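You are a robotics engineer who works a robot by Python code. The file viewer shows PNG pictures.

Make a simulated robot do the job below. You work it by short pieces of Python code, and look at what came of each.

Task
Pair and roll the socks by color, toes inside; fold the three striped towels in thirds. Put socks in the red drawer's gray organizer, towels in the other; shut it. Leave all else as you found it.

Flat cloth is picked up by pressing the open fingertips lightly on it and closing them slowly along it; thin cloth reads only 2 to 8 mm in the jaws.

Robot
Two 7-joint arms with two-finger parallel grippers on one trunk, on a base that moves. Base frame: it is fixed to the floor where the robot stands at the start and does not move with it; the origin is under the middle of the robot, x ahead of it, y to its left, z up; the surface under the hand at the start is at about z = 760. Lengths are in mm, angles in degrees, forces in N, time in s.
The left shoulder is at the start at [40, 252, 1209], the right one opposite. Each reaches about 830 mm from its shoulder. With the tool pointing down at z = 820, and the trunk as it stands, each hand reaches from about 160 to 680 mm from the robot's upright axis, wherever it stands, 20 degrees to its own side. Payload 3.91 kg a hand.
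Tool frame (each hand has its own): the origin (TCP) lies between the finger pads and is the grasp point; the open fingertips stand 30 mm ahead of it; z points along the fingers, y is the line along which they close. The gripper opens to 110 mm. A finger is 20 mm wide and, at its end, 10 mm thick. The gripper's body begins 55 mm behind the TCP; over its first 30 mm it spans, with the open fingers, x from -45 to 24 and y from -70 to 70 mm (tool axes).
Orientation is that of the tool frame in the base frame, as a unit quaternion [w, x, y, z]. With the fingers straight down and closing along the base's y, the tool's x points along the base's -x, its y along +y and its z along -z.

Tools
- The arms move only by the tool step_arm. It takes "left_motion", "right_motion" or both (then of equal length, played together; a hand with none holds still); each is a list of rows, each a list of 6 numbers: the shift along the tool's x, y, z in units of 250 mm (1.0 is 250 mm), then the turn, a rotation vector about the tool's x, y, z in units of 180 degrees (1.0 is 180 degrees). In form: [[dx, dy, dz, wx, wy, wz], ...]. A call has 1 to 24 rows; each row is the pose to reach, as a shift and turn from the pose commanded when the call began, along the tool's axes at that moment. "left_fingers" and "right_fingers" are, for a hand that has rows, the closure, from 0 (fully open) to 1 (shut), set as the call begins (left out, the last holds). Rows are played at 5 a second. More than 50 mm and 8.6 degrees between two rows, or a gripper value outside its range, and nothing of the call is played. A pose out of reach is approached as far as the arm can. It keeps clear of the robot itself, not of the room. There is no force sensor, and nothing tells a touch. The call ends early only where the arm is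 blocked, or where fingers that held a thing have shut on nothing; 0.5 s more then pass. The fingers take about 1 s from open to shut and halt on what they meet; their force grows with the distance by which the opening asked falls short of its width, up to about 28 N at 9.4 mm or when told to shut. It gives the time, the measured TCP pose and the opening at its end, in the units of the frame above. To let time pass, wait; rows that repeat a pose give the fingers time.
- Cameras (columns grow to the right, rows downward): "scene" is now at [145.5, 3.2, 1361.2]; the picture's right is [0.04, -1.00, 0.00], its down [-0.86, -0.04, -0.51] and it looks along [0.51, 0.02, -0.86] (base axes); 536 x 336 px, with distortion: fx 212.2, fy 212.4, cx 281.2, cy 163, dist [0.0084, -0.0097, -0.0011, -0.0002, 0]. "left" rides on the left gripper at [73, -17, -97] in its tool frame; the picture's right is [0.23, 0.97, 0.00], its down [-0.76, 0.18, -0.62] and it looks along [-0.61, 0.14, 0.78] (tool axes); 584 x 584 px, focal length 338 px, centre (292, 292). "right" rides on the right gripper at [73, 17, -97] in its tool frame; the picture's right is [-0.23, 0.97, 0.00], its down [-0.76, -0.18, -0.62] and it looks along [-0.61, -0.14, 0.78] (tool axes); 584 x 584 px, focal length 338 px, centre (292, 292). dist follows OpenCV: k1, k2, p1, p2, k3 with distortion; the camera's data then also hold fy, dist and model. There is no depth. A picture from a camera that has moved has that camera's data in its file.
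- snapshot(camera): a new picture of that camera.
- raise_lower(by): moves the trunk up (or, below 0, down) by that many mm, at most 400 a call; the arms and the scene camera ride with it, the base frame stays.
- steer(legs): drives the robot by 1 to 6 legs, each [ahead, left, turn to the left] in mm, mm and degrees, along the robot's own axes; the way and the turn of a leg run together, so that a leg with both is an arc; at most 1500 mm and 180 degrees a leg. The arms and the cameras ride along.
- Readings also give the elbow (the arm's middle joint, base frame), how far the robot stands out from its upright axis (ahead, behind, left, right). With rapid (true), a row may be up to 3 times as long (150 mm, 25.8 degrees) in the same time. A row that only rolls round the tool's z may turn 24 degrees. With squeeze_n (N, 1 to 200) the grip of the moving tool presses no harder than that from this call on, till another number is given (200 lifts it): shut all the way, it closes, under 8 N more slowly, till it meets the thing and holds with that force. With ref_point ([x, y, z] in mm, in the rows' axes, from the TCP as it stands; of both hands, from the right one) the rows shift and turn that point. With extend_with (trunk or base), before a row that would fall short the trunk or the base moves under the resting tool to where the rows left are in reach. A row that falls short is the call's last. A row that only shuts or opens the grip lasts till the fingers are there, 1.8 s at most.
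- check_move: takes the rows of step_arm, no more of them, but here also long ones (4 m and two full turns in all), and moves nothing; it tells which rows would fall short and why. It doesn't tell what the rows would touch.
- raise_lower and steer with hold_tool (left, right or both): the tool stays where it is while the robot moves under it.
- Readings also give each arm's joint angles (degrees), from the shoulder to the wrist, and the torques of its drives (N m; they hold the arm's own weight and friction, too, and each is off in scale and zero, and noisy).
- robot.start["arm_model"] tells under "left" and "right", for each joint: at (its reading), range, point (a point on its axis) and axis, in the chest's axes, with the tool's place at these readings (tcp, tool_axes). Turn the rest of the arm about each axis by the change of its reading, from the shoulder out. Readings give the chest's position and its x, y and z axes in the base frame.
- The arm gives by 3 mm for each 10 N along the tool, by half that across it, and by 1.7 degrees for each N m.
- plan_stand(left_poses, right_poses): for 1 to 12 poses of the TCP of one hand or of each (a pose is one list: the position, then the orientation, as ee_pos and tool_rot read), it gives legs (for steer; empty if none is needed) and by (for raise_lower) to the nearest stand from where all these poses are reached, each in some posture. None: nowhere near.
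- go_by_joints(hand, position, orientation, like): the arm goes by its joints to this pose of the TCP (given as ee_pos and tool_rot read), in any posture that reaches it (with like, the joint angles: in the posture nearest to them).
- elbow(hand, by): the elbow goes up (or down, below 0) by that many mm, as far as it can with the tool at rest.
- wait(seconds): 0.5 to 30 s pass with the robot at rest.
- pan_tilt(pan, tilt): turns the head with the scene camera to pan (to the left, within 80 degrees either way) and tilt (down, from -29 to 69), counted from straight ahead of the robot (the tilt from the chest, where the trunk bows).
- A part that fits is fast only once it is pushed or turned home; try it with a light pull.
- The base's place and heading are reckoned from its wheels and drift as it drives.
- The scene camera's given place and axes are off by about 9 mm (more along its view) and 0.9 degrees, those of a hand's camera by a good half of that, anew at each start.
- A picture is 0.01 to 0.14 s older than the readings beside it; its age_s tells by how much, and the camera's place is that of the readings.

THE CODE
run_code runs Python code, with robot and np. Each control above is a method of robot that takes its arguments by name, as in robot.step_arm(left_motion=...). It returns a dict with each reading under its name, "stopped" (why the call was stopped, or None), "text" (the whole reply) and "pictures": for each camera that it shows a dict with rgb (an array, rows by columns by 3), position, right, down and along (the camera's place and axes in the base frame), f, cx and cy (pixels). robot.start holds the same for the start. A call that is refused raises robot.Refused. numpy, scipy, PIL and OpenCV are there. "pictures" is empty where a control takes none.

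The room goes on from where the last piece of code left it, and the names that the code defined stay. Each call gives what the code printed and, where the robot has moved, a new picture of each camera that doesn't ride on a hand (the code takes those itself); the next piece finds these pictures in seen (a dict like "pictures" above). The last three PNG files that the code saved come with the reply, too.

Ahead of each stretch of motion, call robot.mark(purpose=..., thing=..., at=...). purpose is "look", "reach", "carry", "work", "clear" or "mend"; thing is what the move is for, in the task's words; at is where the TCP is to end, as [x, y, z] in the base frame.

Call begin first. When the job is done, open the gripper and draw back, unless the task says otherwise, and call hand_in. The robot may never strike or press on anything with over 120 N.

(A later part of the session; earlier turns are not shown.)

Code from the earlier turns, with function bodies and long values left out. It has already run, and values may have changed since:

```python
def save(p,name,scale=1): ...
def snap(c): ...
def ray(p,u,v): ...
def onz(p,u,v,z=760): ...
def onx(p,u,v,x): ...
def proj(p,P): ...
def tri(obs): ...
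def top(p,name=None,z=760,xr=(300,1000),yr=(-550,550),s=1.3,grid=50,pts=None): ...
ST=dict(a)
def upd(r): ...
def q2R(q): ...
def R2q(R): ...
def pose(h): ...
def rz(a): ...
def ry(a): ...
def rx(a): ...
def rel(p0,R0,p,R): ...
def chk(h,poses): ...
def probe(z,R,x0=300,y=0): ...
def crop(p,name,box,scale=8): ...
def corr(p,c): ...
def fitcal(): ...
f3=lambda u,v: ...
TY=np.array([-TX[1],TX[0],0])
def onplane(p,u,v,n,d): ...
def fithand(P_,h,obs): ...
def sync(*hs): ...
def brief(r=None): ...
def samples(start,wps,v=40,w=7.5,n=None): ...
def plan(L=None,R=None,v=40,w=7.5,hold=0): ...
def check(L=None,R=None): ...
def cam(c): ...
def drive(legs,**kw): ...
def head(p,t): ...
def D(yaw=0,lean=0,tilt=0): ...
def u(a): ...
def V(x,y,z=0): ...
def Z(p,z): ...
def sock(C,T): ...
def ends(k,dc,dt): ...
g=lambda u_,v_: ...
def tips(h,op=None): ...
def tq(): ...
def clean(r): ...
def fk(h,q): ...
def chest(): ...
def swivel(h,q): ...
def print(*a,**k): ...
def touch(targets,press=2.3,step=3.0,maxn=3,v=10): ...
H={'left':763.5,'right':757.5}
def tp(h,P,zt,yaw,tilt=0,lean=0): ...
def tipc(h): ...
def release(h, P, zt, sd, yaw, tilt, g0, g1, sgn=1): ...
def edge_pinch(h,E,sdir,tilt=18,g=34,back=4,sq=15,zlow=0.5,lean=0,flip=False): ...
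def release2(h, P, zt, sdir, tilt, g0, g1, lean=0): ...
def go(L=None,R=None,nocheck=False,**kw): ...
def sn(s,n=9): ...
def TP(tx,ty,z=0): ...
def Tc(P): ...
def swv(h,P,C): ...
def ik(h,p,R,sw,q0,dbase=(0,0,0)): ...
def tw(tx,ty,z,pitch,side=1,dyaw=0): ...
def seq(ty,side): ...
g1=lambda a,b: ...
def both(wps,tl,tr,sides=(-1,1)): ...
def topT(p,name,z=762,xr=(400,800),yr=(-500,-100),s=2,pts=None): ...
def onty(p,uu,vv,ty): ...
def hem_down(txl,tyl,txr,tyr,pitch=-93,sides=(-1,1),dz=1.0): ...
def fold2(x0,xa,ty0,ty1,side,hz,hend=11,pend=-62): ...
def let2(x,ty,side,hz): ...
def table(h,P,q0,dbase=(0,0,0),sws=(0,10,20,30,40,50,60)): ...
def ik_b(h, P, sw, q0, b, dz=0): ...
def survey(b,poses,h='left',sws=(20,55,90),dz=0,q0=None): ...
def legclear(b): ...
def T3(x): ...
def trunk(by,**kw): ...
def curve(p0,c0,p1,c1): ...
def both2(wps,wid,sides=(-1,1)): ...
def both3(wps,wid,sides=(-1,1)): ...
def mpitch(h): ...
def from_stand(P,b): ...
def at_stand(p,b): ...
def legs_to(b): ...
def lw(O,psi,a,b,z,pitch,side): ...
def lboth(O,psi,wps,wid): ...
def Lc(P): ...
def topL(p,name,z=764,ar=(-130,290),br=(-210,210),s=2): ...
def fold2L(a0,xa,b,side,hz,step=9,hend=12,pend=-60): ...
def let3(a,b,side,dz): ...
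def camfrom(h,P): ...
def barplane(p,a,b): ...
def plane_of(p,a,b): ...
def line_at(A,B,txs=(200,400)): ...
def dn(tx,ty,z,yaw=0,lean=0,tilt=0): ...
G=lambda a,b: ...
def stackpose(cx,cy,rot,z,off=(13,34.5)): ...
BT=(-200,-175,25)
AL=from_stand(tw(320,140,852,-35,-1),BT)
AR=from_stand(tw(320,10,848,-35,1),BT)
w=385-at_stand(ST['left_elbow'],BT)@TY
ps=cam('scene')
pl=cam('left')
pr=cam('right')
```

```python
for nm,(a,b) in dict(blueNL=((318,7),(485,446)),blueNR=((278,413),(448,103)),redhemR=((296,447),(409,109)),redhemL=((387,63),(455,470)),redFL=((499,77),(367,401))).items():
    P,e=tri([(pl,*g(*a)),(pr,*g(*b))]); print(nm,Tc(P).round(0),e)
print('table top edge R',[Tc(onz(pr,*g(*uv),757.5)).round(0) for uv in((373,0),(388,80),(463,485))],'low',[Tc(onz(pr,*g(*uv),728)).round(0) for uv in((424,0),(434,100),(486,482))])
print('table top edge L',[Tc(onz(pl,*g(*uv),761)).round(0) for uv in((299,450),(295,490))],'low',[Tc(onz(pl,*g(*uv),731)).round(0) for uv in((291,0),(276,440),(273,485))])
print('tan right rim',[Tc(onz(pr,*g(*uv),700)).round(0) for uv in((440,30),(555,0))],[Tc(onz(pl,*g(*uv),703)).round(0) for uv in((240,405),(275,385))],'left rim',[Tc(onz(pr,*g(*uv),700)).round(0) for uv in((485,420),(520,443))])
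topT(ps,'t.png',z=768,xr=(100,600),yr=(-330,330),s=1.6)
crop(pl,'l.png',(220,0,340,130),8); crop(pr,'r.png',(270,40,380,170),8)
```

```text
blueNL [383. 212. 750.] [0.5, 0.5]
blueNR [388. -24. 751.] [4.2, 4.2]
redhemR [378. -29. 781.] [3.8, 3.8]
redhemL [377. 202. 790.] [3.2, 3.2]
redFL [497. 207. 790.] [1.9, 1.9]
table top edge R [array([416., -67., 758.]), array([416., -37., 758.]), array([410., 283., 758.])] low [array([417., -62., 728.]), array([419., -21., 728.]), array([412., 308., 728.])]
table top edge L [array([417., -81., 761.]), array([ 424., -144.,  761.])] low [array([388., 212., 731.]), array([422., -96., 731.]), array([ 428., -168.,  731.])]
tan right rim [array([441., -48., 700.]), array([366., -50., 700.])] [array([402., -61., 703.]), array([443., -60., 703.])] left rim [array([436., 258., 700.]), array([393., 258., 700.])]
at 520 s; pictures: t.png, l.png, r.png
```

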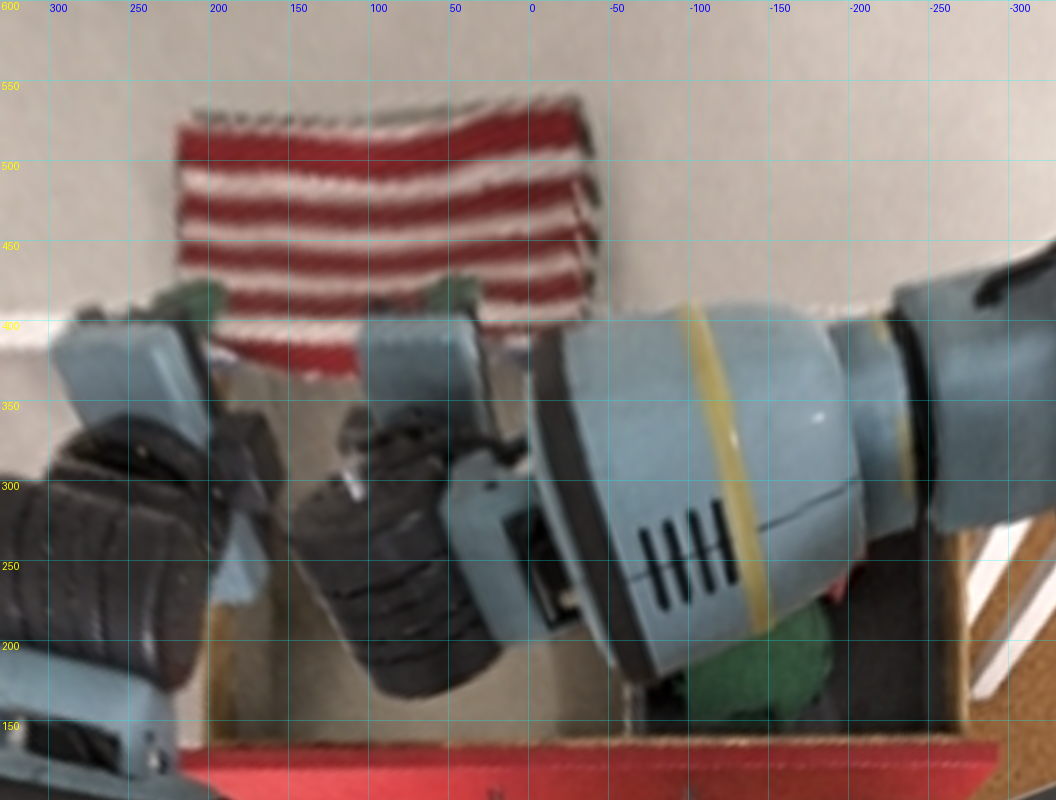

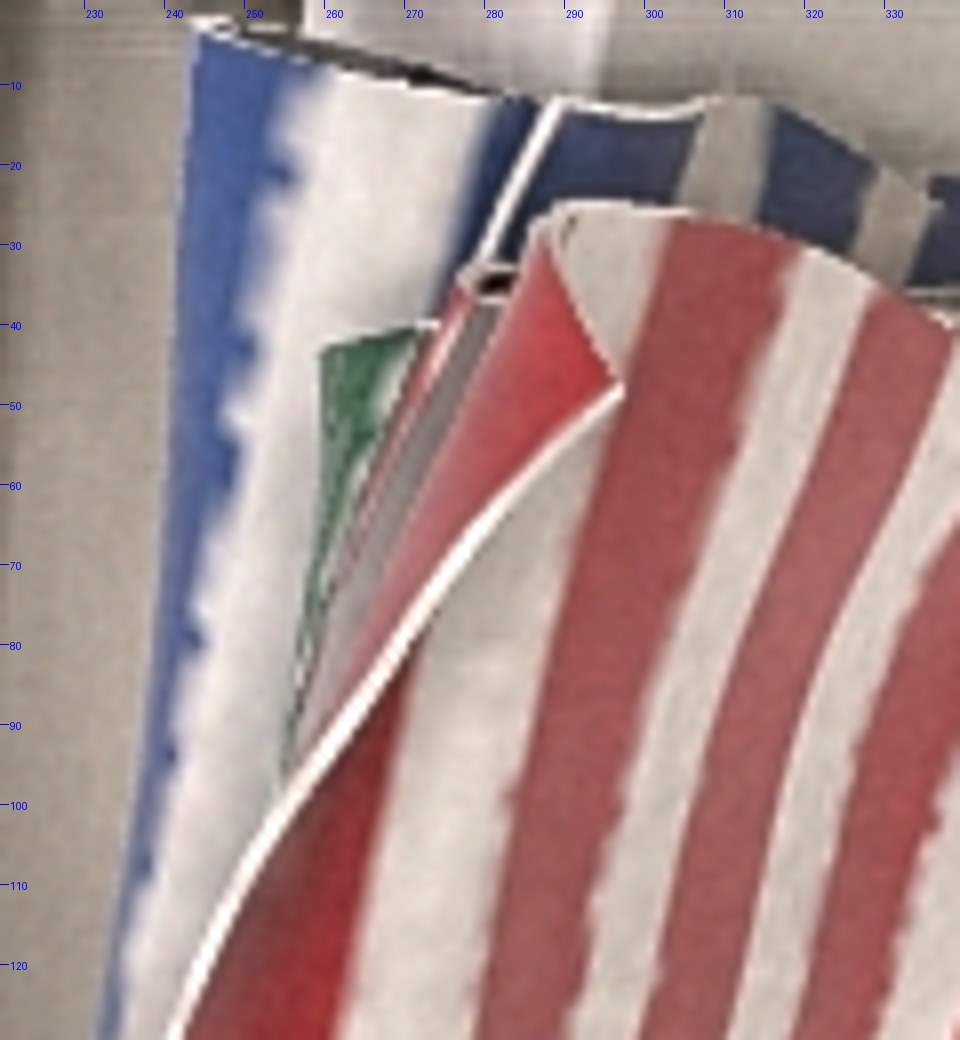

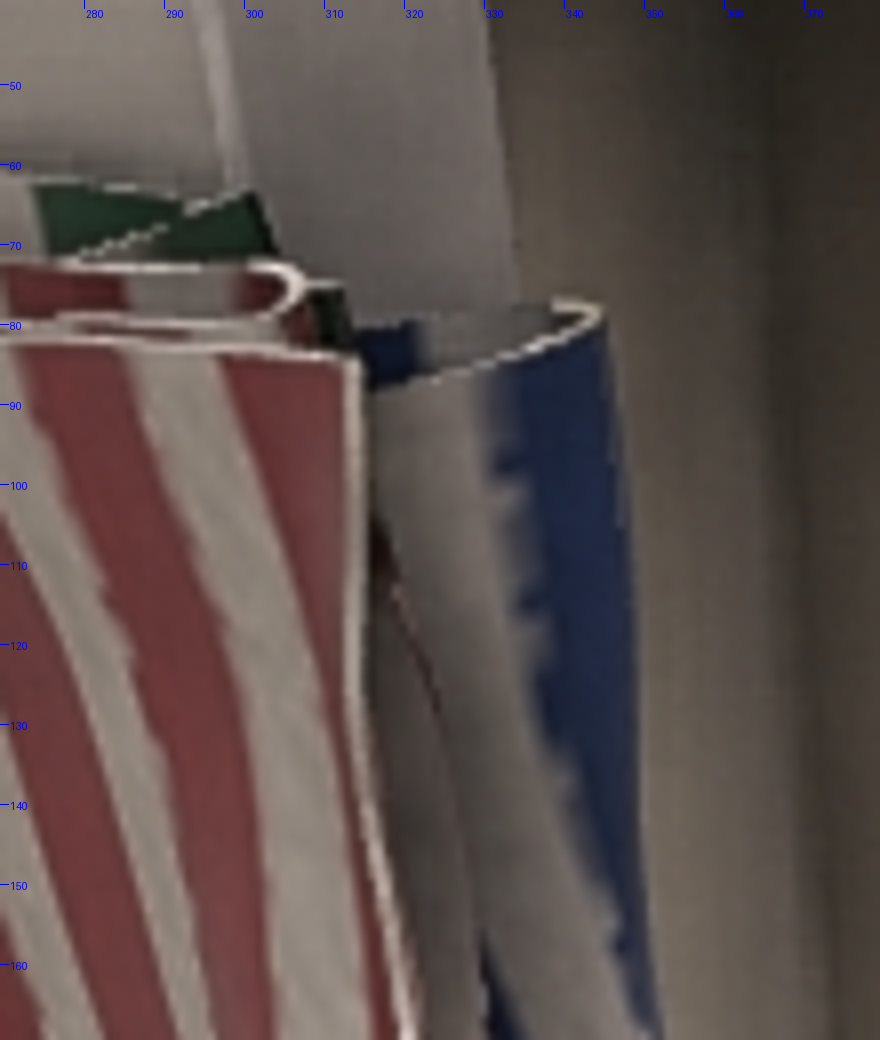

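```python
ps=cam('scene'); pl=cam('left'); pr=cam('right')
save(ps,'s.png',2); save(pl,'l.png',1.3); save(pr,'r.png',1.3)
brief()
```

```text
l pos [274.7 162.5 869.1] err [0. 0. 0.] rot 0.0 open 60.1 elb [-179.8, 188.8, 912.9] q [39, 15, -33, 99, 9, -54, -72]
r pos [286.5  34.1 865.2] err [0. 0. 0.] rot 0.0 open 59.9 elb [203.0, -275.1, 1028.8] q [76, 7, -92, 87, 5, -97, 14]
 t 520.3 base [-199.9, -177.9, 25.4] out [620.0, 280.0, 390.0, 320.0] L elbow-wall 184 stopped None
at 520 s; pictures: s.png, l.png, r.png
```

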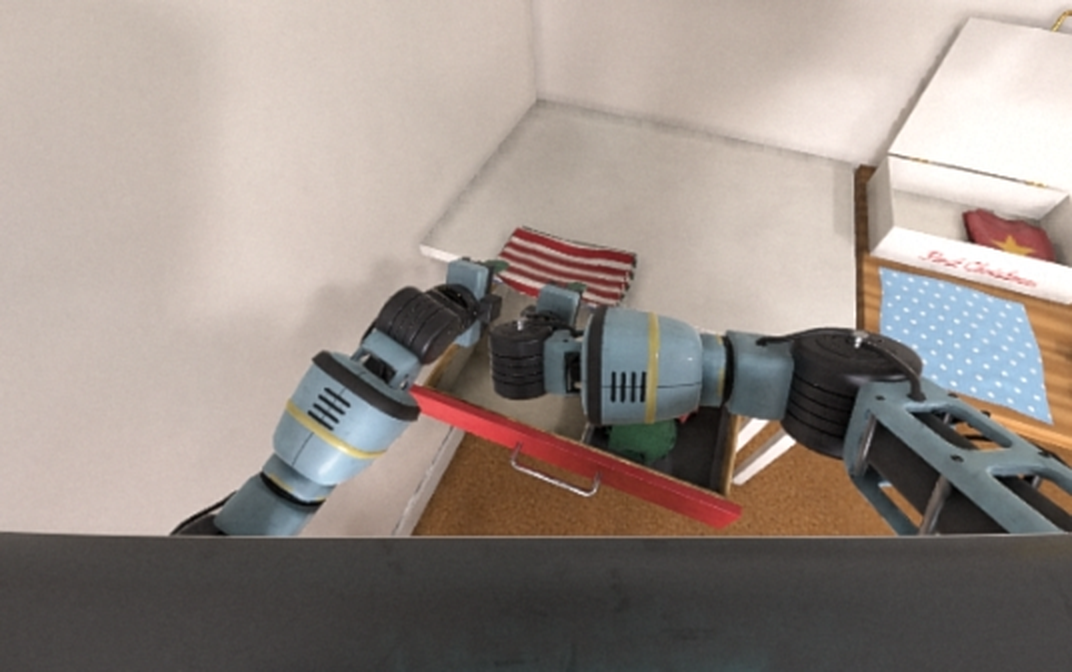

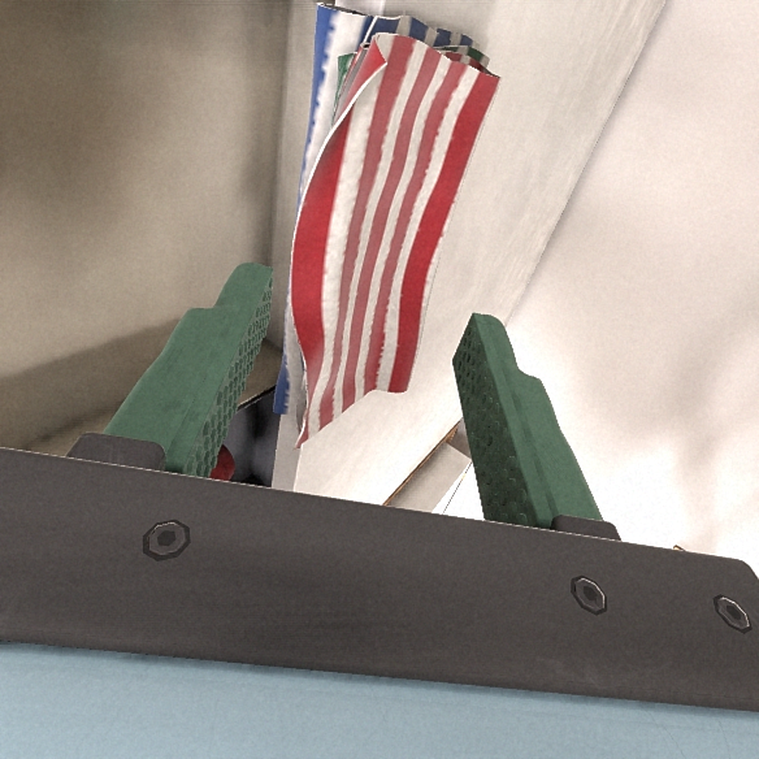

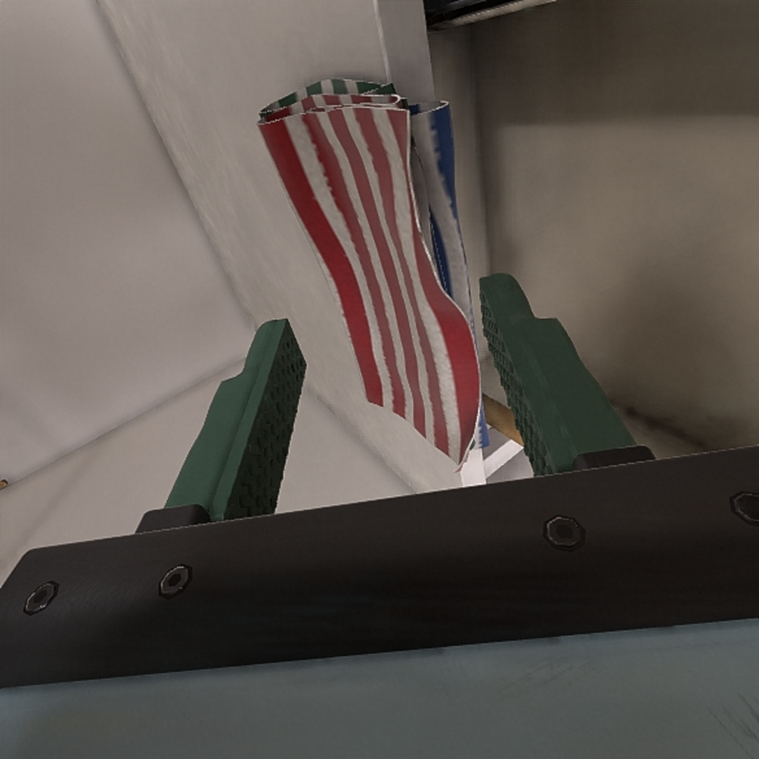

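```python
crop(pl,'l.png',(200,0,400,200),5); crop(pr,'r.png',(190,40,390,240),5)
for pit in(-15,-20,-25,-30):
    L,R=both([(350,795,pit),(410,766,pit),(410,772,pit),(340,725,-45),(285,662,-58)],149,19)
    print(pit,check(L,R))
for h in('left','right'):
    print([j['range'] for j in robot.start['arm_model'][h]['joints']] if 'joints' in robot.start['arm_model'][h] else robot.start['arm_model'][h])
```

```text
-15 every row is in reach
-20 every row is in reach
-25 every row is in reach
-30 every row is in reach
{'at': [54.12, 16.89, -21.45, 74.84, 26.53, -103.76, 15.83], 'range': [[-66.0, 170.0], [-23.0, 147.0], [-147.0, 147.0], [2.0, 144.0], [-164.0, 164.0], [-115.0, 115.0], [-172.0, 172.0]], 'point': [[20.0, 182.0, 0.0], [20.0, 252.0, 0.0], [97.4, 281.0, -56.0], [297.0, 338.2, -165.9], [394.3, 323.6, -136.3], [564.0, 268.9, -27.4], [581.4, 268.9, -79.6]], 'axis': [[0.0, -1.0, 0.0], [0.586, 0.0, 0.8103], [-0.7753, -0.2905, 0.5608], [0.0048, -0.8906, -0.4548], [-0.8123, 0.2618, -0.5212], [-0.2562, -0.9629, -0.0844], [-0.3158, 0.0009, 0.9488]], 'slides': [False, False, False, False, False, False, False], 'tcp': [624.0, 268.8, -207.7], 'tool_axes': [[-0.9488, -0.0031, -0.3158], [-0.0027, 1.0, -0.0018], [0.3158, -0.0009, -0.9488]]}
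{'at': [72.83, 34.75, -54.27, 84.43, 59.8, -99.4, 37.92], 'range': [[-66.0, 170.0], [-23.0, 147.0], [-147.0, 147.0], [2.0, 144.0], [-164.0, 164.0], [-115.0, 115.0], [-172.0, 172.0]], 'point': [[20.0, -182.0, 0.0], [20.0, -252.0, 0.0], [98.4, -308.9, -24.2], [299.7, -421.7, -68.1], [389.0, -380.8, -37.6], [532.6, -253.7, 45.1], [549.8, -253.9, -7.2]], 'axis': [[0.0, -1.0, 0.0], [-0.2951, 0.0, -0.9555], [0.7851, -0.5699, -0.2425], [-0.0784, -0.4799, 0.8738], [0.6877, 0.6086, 0.3959], [0.5844, -0.7876, 0.1956], [0.3128, -0.0038, -0.9498]], 'slides': [False, False, False, False, False, False, False], 'tcp': [592.0, -254.4, -135.4], 'tool_axes': [[-0.9498, -0.0022, -0.3128], [-0.0009, 1.0, -0.0043], [0.3128, -0.0038, -0.9498]]}
at 520 s; pictures: scene, l.png, r.png
```

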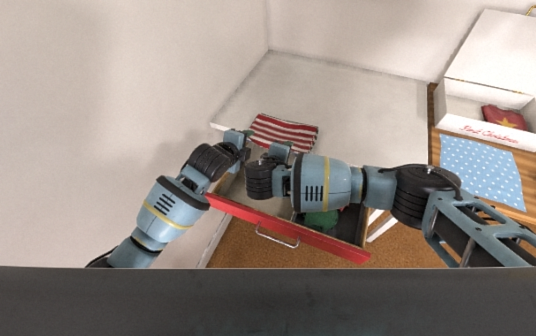

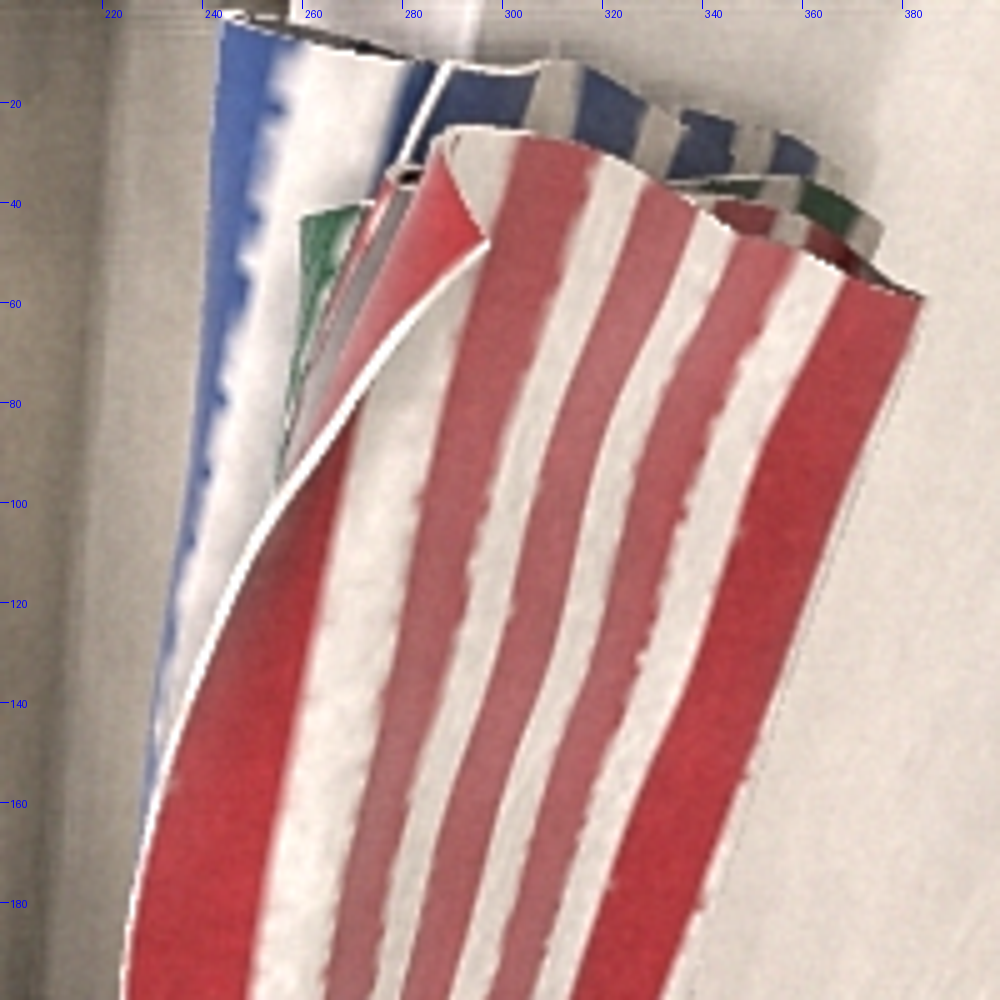

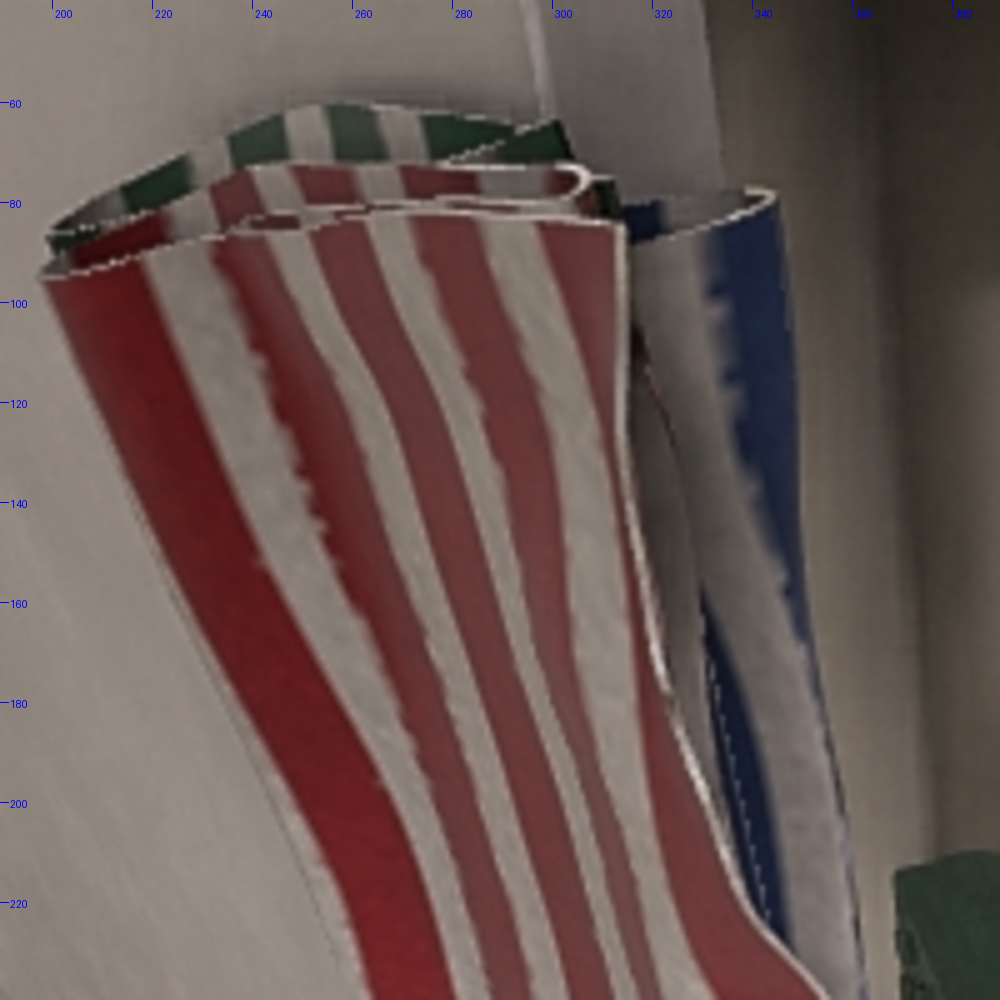

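```python
robot.mark(purpose='reach',thing='stack of folded striped towels',at=list(map(float,tw(410,149,766,-20,-1)[0])))
L,R=both([(362,785,-20)],149,19)
go(L,R,lf=66,rf=66,v=30)
ps=cam('scene'); pl=cam('left'); pr=cam('right')
save(pl,'l.png',1.3); save(pr,'r.png',1.3)
```

```text
l pos [321.3 173.2 798.4] err [-0.7  0.2  0.6] rot 0.3 open 66.1 elb [-161.9, 156.9, 906.9] q [39, 8, -32, 73, 0, -18, -72]
r pos [331.4  43.7 793.2] err [-0.1  0.3  0.4] rot 0.4 open 65.9 elb [162.0, -242.9, 1001.0] q [70, -1, -100, 60, -12, -84, 24]
 t 522.2 base [-200.2, -177.8, 25.4] out [670.0, 280.0, 360.0, 310.0] L elbow-wall 217 stopped None
at 522 s; pictures: scene, l.png, r.png
```

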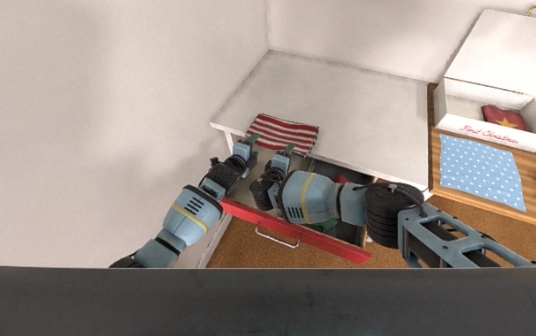

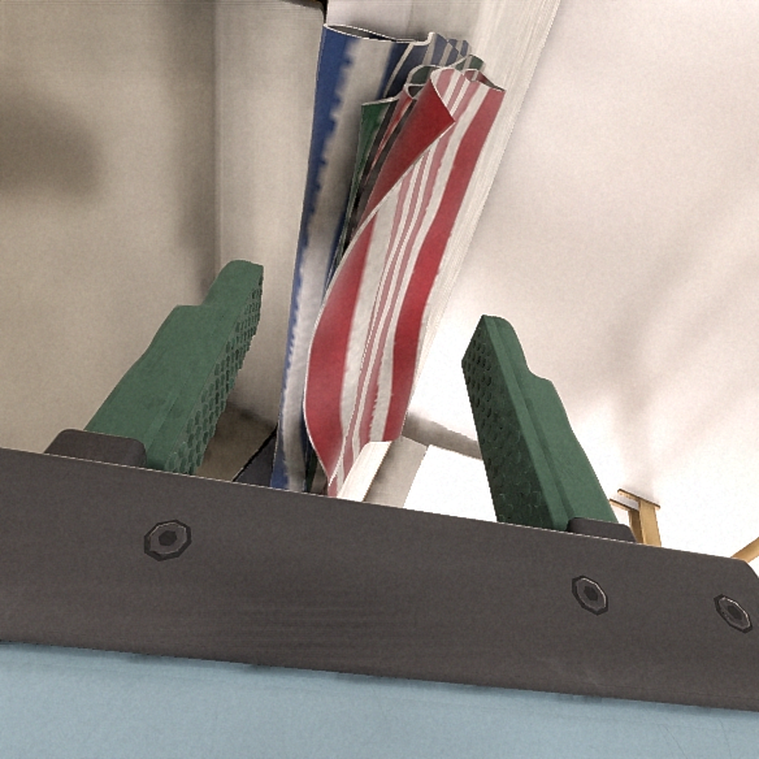

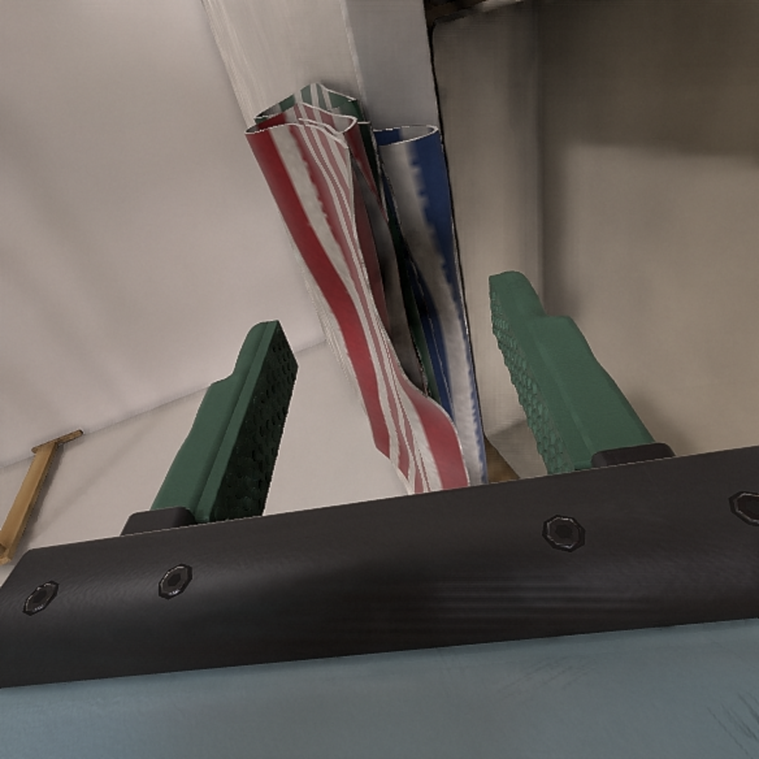

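```python
def moved_cam(p,h,P):
    p0,R0=pose(h); p1,R1=P; q=dict(p); M=R1*R0.inv()
    q['position']=p1+M.apply(np.array(p['position'])-p0)
    for k in('right','down','along'): q[k]=M.apply(np.array(p[k]))
    return q
pl0=moved_cam(pl,'left',(np.array([274.7,162.5,869.1]),tw(0,0,0,-35,-1)[1]))
pr0=moved_cam(pr,'right',(np.array([286.5,34.1,865.2]),tw(0,0,0,-35,1)[1]))
for n,a,b in [('blue',(245,3),(325,27)),('green',(260.4,43.4),(362,104)),('redfold',(278.4,35),(405,88)),('redhem',(297.6,48.6),(455,122))]:
    P,res=tri([(pl0,*a),(pl,*g(*b))]); print('L',n,Tc(P).round(1),np.round(res,1))
for n,a,b in [('blue',(345.4,79.4),(438,129)),('green',(301.6,64.4),(360,98)),('redfold',(308,75.6),(357,122)),('redhem',(315,85),(347,138))]:
    P,res=tri([(pr0,*a),(pr,*g(*b))]); print('R',n,Tc(P).round(1),np.round(res,1))
crop(pl,'l.png',(200,0,400,200),5); crop(pr,'r.png',(180,0,380,200),5)
```

```text
L blue [387.6 212.7 747.4] [1.4 1.4]
L green [387.4 197.7 762.2] [1.5 1.5]
L redfold [385.9 204.5 774.5] [1.9 1.9]
L redhem [380.3 201.6 791.9] [1.5 1.5]
R blue [389.5 -24.3 743.2] [0.2 0.2]
R green [406.4 -37.5 761.5] [0.4 0.4]
R redfold [392.9 -32.8 768. ] [0.2 0.2]
R redhem [376.7 -30.9 776.3] [1. 1.]
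at 522 s; pictures: l.png, r.png
```

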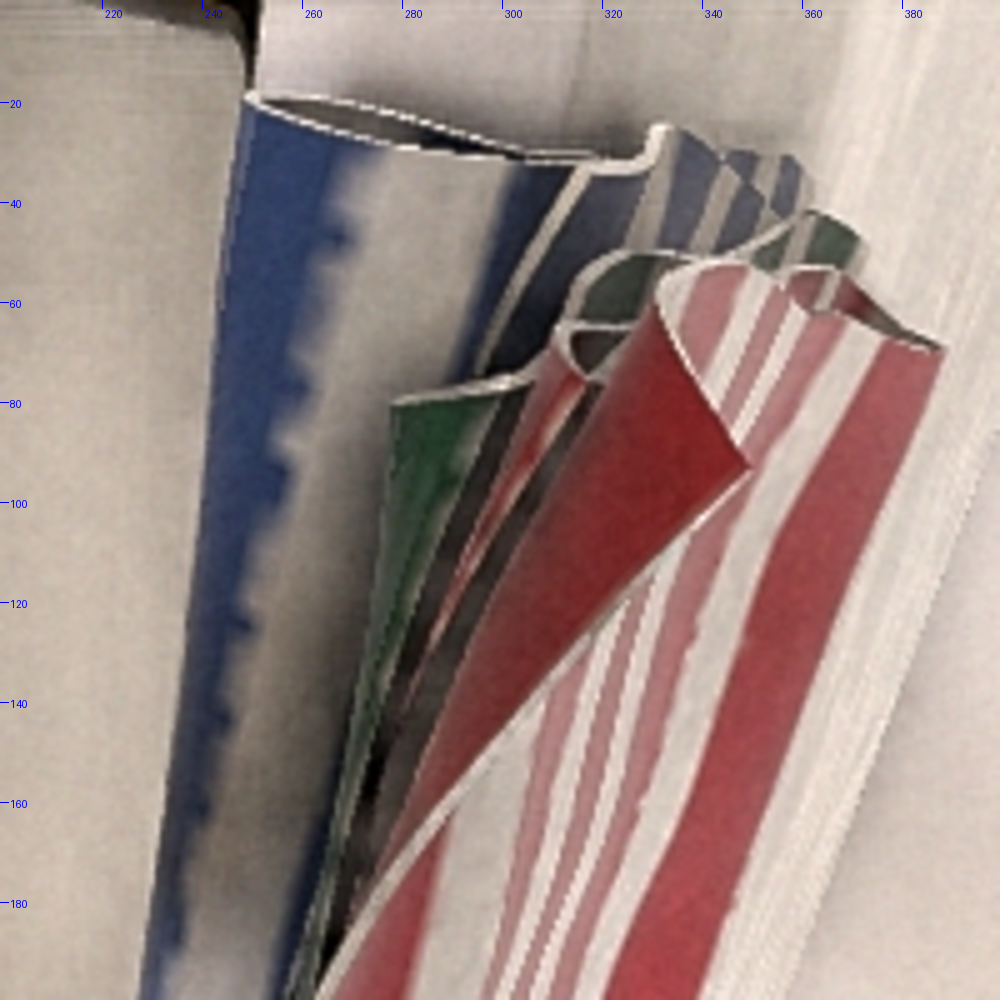

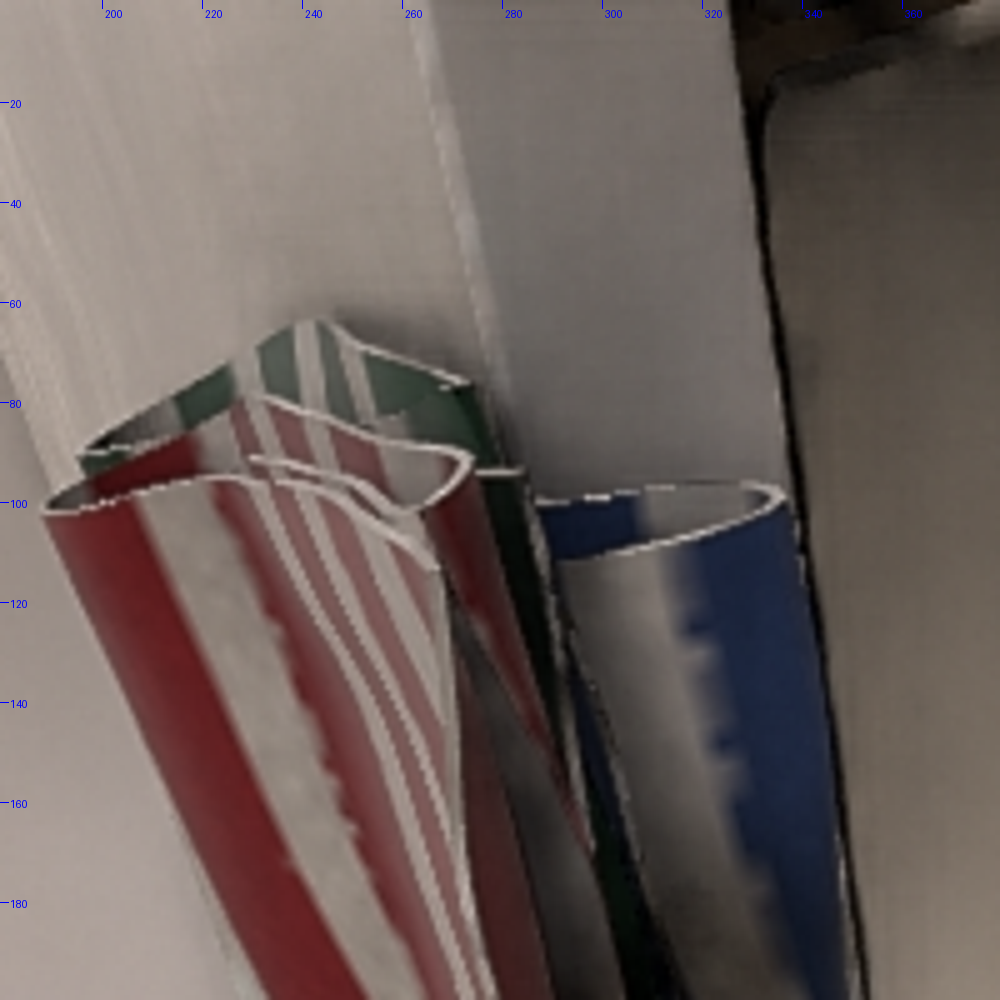

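```python
def xz(obs):
    A=[];b=[]
    for p,u,v in obs:
        o,d=ray(p,u,v); o=Tc(o); d=Tc(d); n=np.array([-d[2],d[0]]); n/=np.linalg.norm(n); A.append(n); b.append(n@o[[0,2]])
    return np.linalg.lstsq(np.array(A),np.array(b),rcond=None)[0].round(1)
print('R top',xz([(pr0,295,40),(pr0,299.6,62),(pr,265,0),(pr,280,74)]))
print('R bot',xz([(pr0,330.5,40),(pr0,334,72),(pr,325.5,0),(pr,337,92)]))
print('L top',xz([(pl0,295.6,1),(pl0,294.6,10),(pl,315,4),(pl,312,28)]))
print('L bot',xz([(pl0,258,2),(pl,252,4),(pl,250.5,16)]))
```

```text
R top [414.  757.5]
R bot [412.  732.4]
L top [411.3 763.3]
L bot [411.2 736.3]
at 522 s; pictures: none, as the robot has not moved
```

```python
def two(wps,tl=149,tr=19,dx=2):
    return [tw(x,tl,z+2.5,p,-1) for x,z,p in wps],[tw(x+dx,tr,z-2.5,p,1) for x,z,p in wps]
L,R=two([(392,773.5,-20),(418.5,764.5,-20),(418.5,775,-20),(418.5,786,-20)])
go(L,R,v=14,quiet=True)
L,R=two([(414.5,775,-20)])
go(L,R,lf=0,rf=0,v=5,hold=2)
ps=cam('scene'); pl=cam('left'); pr=cam('right')
save(pl,'l.png',1.3); save(pr,'r.png',1.3); crop(ps,'s.png',(200,90,380,220),5)
```

```text
l pos [374.1 177.7 788.1] err [-0.3  0.8  0.3] rot 0.3 open 7.0 elb [-100.8, 148.9, 935.1] q [49, 3, -33, 54, 0, -10, -71]
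r pos [385.4  47.6 783.3] err [-0.5  0.2  0.5] rot 0.2 open 42.0 elb [156.0, -222.9, 1009.1] q [72, -5, -101, 45, -10, -72, 26]
 t 525.6 base [-200.2, -177.8, 25.4] out [700.0, 280.0, 320.0, 310.0] L elbow-wall 229 stopped None
at 526 s; pictures: scene, l.png, r.png, s.png
```

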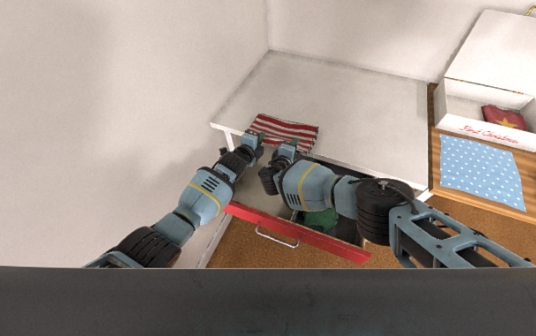

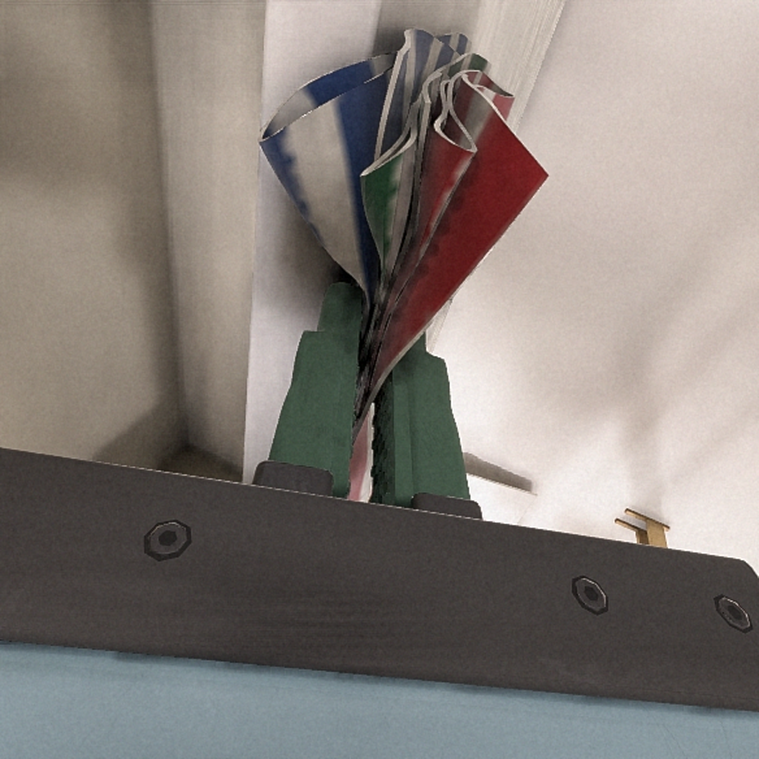

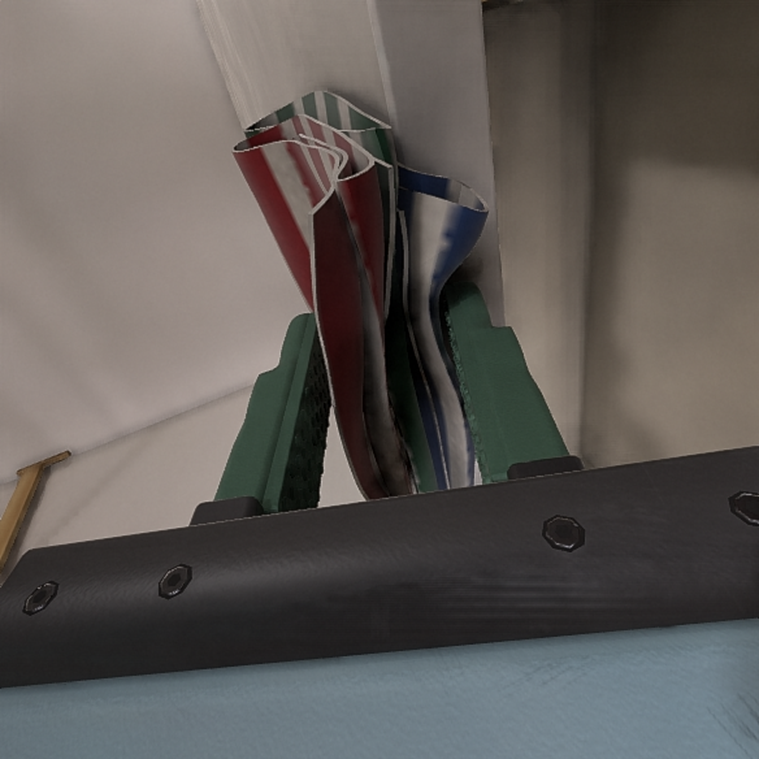

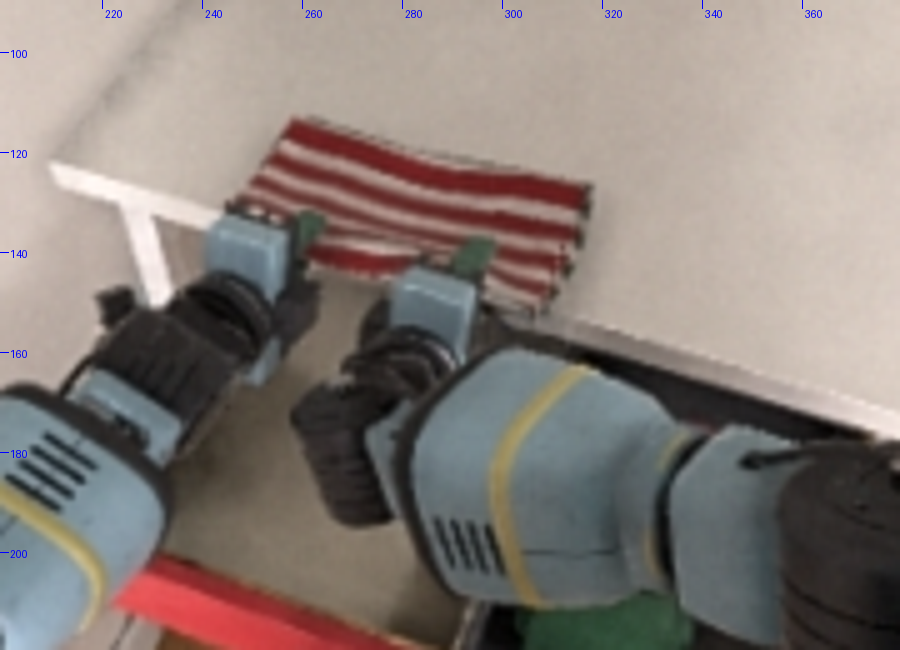

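```python
r=robot.snapshot(camera='right'); print(r['text'])
pr=cam('right'); crop(pr,'r.png',(220,100,460,400),3)
p,R=pose('right'); 
for s in(1,-1):
    print(Tc(p+R.apply([0,s*21,30])).round(1))
```

```text
taken
[409.   19.2 753.4]
[423.2  19.3 792.9]
at 528 s; pictures: r.png
```

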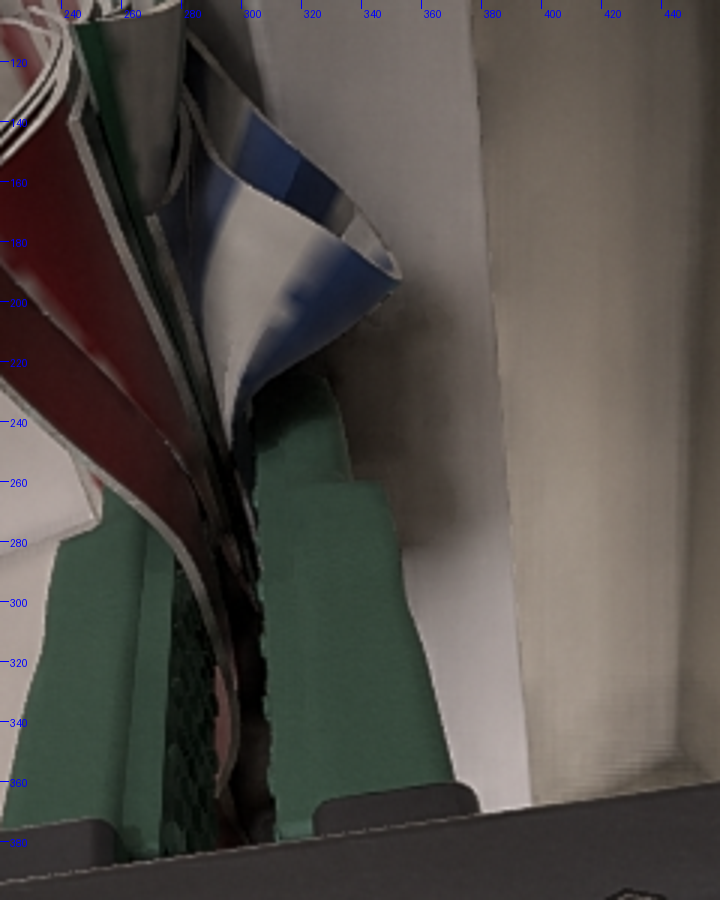

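```python
def clear(tx,z,p):
    a=np.array([np.cos(np.radians(p)),np.sin(np.radians(p))]); c=np.array([-a[1],a[0]]); t=np.array([tx,z])
    out=[]
    for q in[(149,727),(165,703)]:
        d=np.array(q)-t; s=-d@a; n=-d@c
        out.append(round(float(np.hypot(max(85-s,0),max(n-70,0)))))
    return out, round(float((t-85*a-70*c)[1]))
for w in[(385,766,-25),(355,738,-36),(322,700,-47),(300,668,-53),(292,661,-55),(272,700,-58),(275,760,-55)]: print(w,clear(*w))
robot.mark(purpose='carry',thing='stack of folded striped towels into the tan organizer',at=list(map(float,tw(292,149,663,-55,-1)[0])))
L,R=two([(385,767,-25),(358,742,-35)],148,21)
go(L,R,v=14,w=4)
ps=cam('scene'); pl=cam('left'); pr=cam('right')
save(pl,'l.png',1.3); save(pr,'r.png',1.3); crop(ps,'s.png',(200,90,380,240),5)
```

```text
(385, 766, -25) ([65, 80], 738)
(355, 738, -36) ([60, 70], 731)
(322, 700, -47) ([38, 43], 714)
(300, 668, -53) ([15, 17], 694)
(292, 661, -55) ([9, 10], 690)
(272, 700, -58) ([20, 32], 735)
(275, 760, -55) ([66, 87], 789)
l pos [321.6 172.8 761.8] err [-0.1  0.8  0.1] rot 0.2 open 7.0 elb [-137.8, 173.9, 922.8] q [45, 10, -38, 68, 9, -31, -73]
r pos [332.3  45.7 757.2] err [-0.7  0.2  0.5] rot 0.1 open 7.9 elb [162.1, -244.1, 999.9] q [70, -1, -95, 57, 0, -76, 18]
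 t 529.8 base [-200.2, -177.8, 25.4] out [660.0, 280.0, 370.0, 310.0] L elbow-wall 201 stopped None
at 530 s; pictures: scene, l.png, r.png, s.png
```

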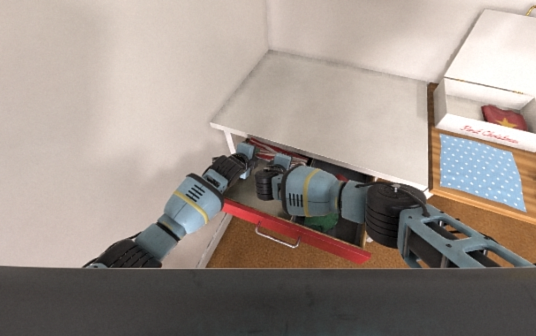

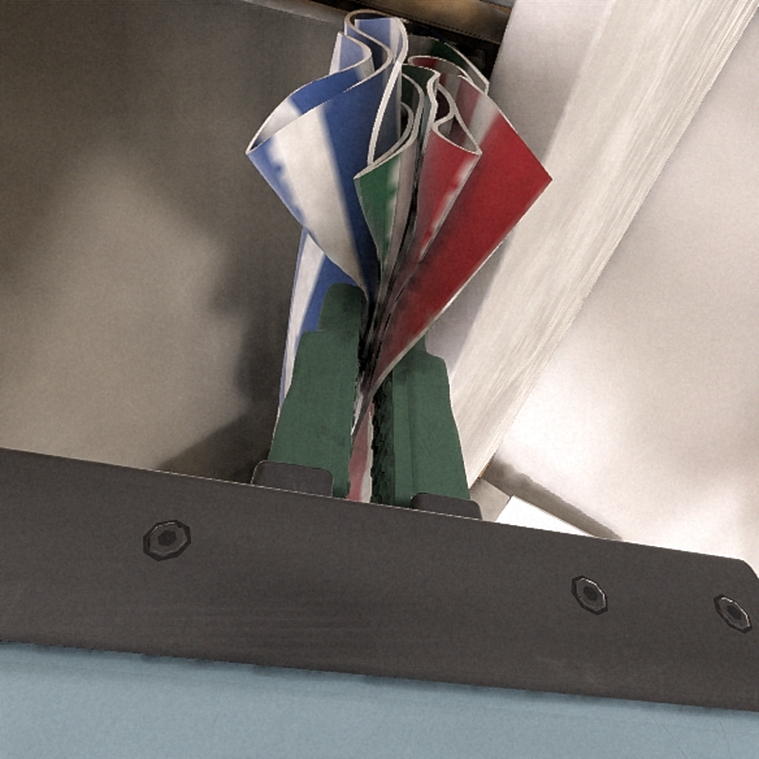

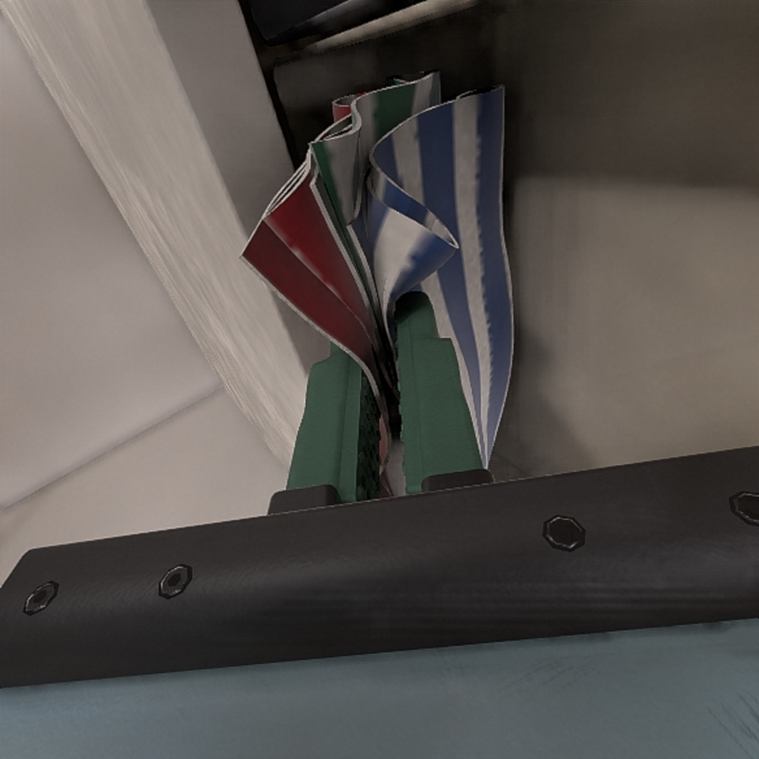

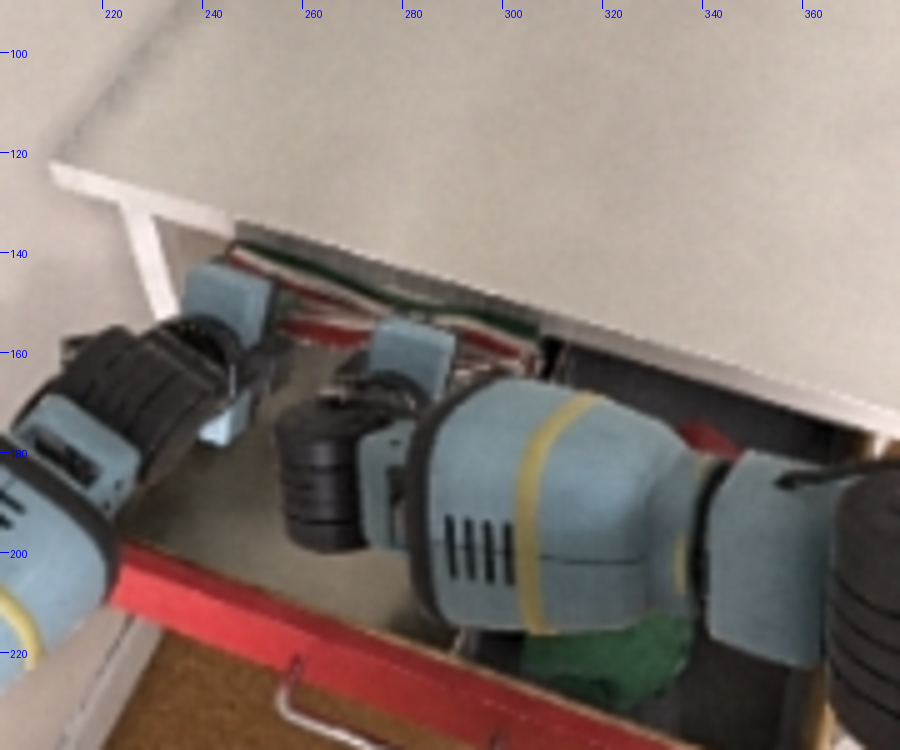

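```python
for n,p,uv,ty in[('blue far R',pr,(503,86),-22),('green far R',pr,(438,72),-38),('red far R',pr,(335,100),-32),('blue far L',pl,(350,12),210),('green far L',pl,(420,36),200),('red far L',pl,(410,58),200)]:
    print(n,[Tc(onplane(p,*g(*uv),TY,t)).round(0).tolist() for t in(ty-6,ty,ty+6)])
# rims
print('R rim',[Tc(onz(pr,*g(*uv),701)).round(0).tolist() for uv in[(275,62),(300,52),(360,36),(470,2)]])
print('L rim',[Tc(onz(pl,*g(*uv),705)).round(0).tolist() for uv in[(270,2),(340,18),(470,45),(490,52)]])
crop(pl,'l.png',(180,0,440,160),4); crop(pr,'r.png',(170,0,430,160),4)
```

```text
blue far R [[367.0, -28.0, 672.0], [398.0, -22.0, 640.0], [428.0, -16.0, 607.0]]
green far R [[311.0, -44.0, 746.0], [364.0, -38.0, 701.0], [416.0, -32.0, 656.0]]
red far R [[382.0, -38.0, 724.0], [444.0, -32.0, 690.0], [505.0, -26.0, 657.0]]
blue far L [[-2128.0, 204.0, 2668.0], [-1084.0, 210.0, 1849.0], [-40.0, 216.0, 1030.0]]
green far L [[-12599.0, 194.0, 8446.0], [-9343.0, 200.0, 6509.0], [-6086.0, 206.0, 4572.0]]
red far L [[862.0, 194.0, 432.0], [708.0, 200.0, 525.0], [553.0, 206.0, 619.0]]
R rim [[468.0, -50.0, 701.0], [442.0, -51.0, 701.0], [399.0, -50.0, 701.0], [350.0, -51.0, 701.0]]
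L rim [[346.0, 216.0, 705.0], [371.0, 217.0, 705.0], [454.0, 220.0, 705.0], [475.0, 220.0, 705.0]]
at 530 s; pictures: l.png, r.png
```

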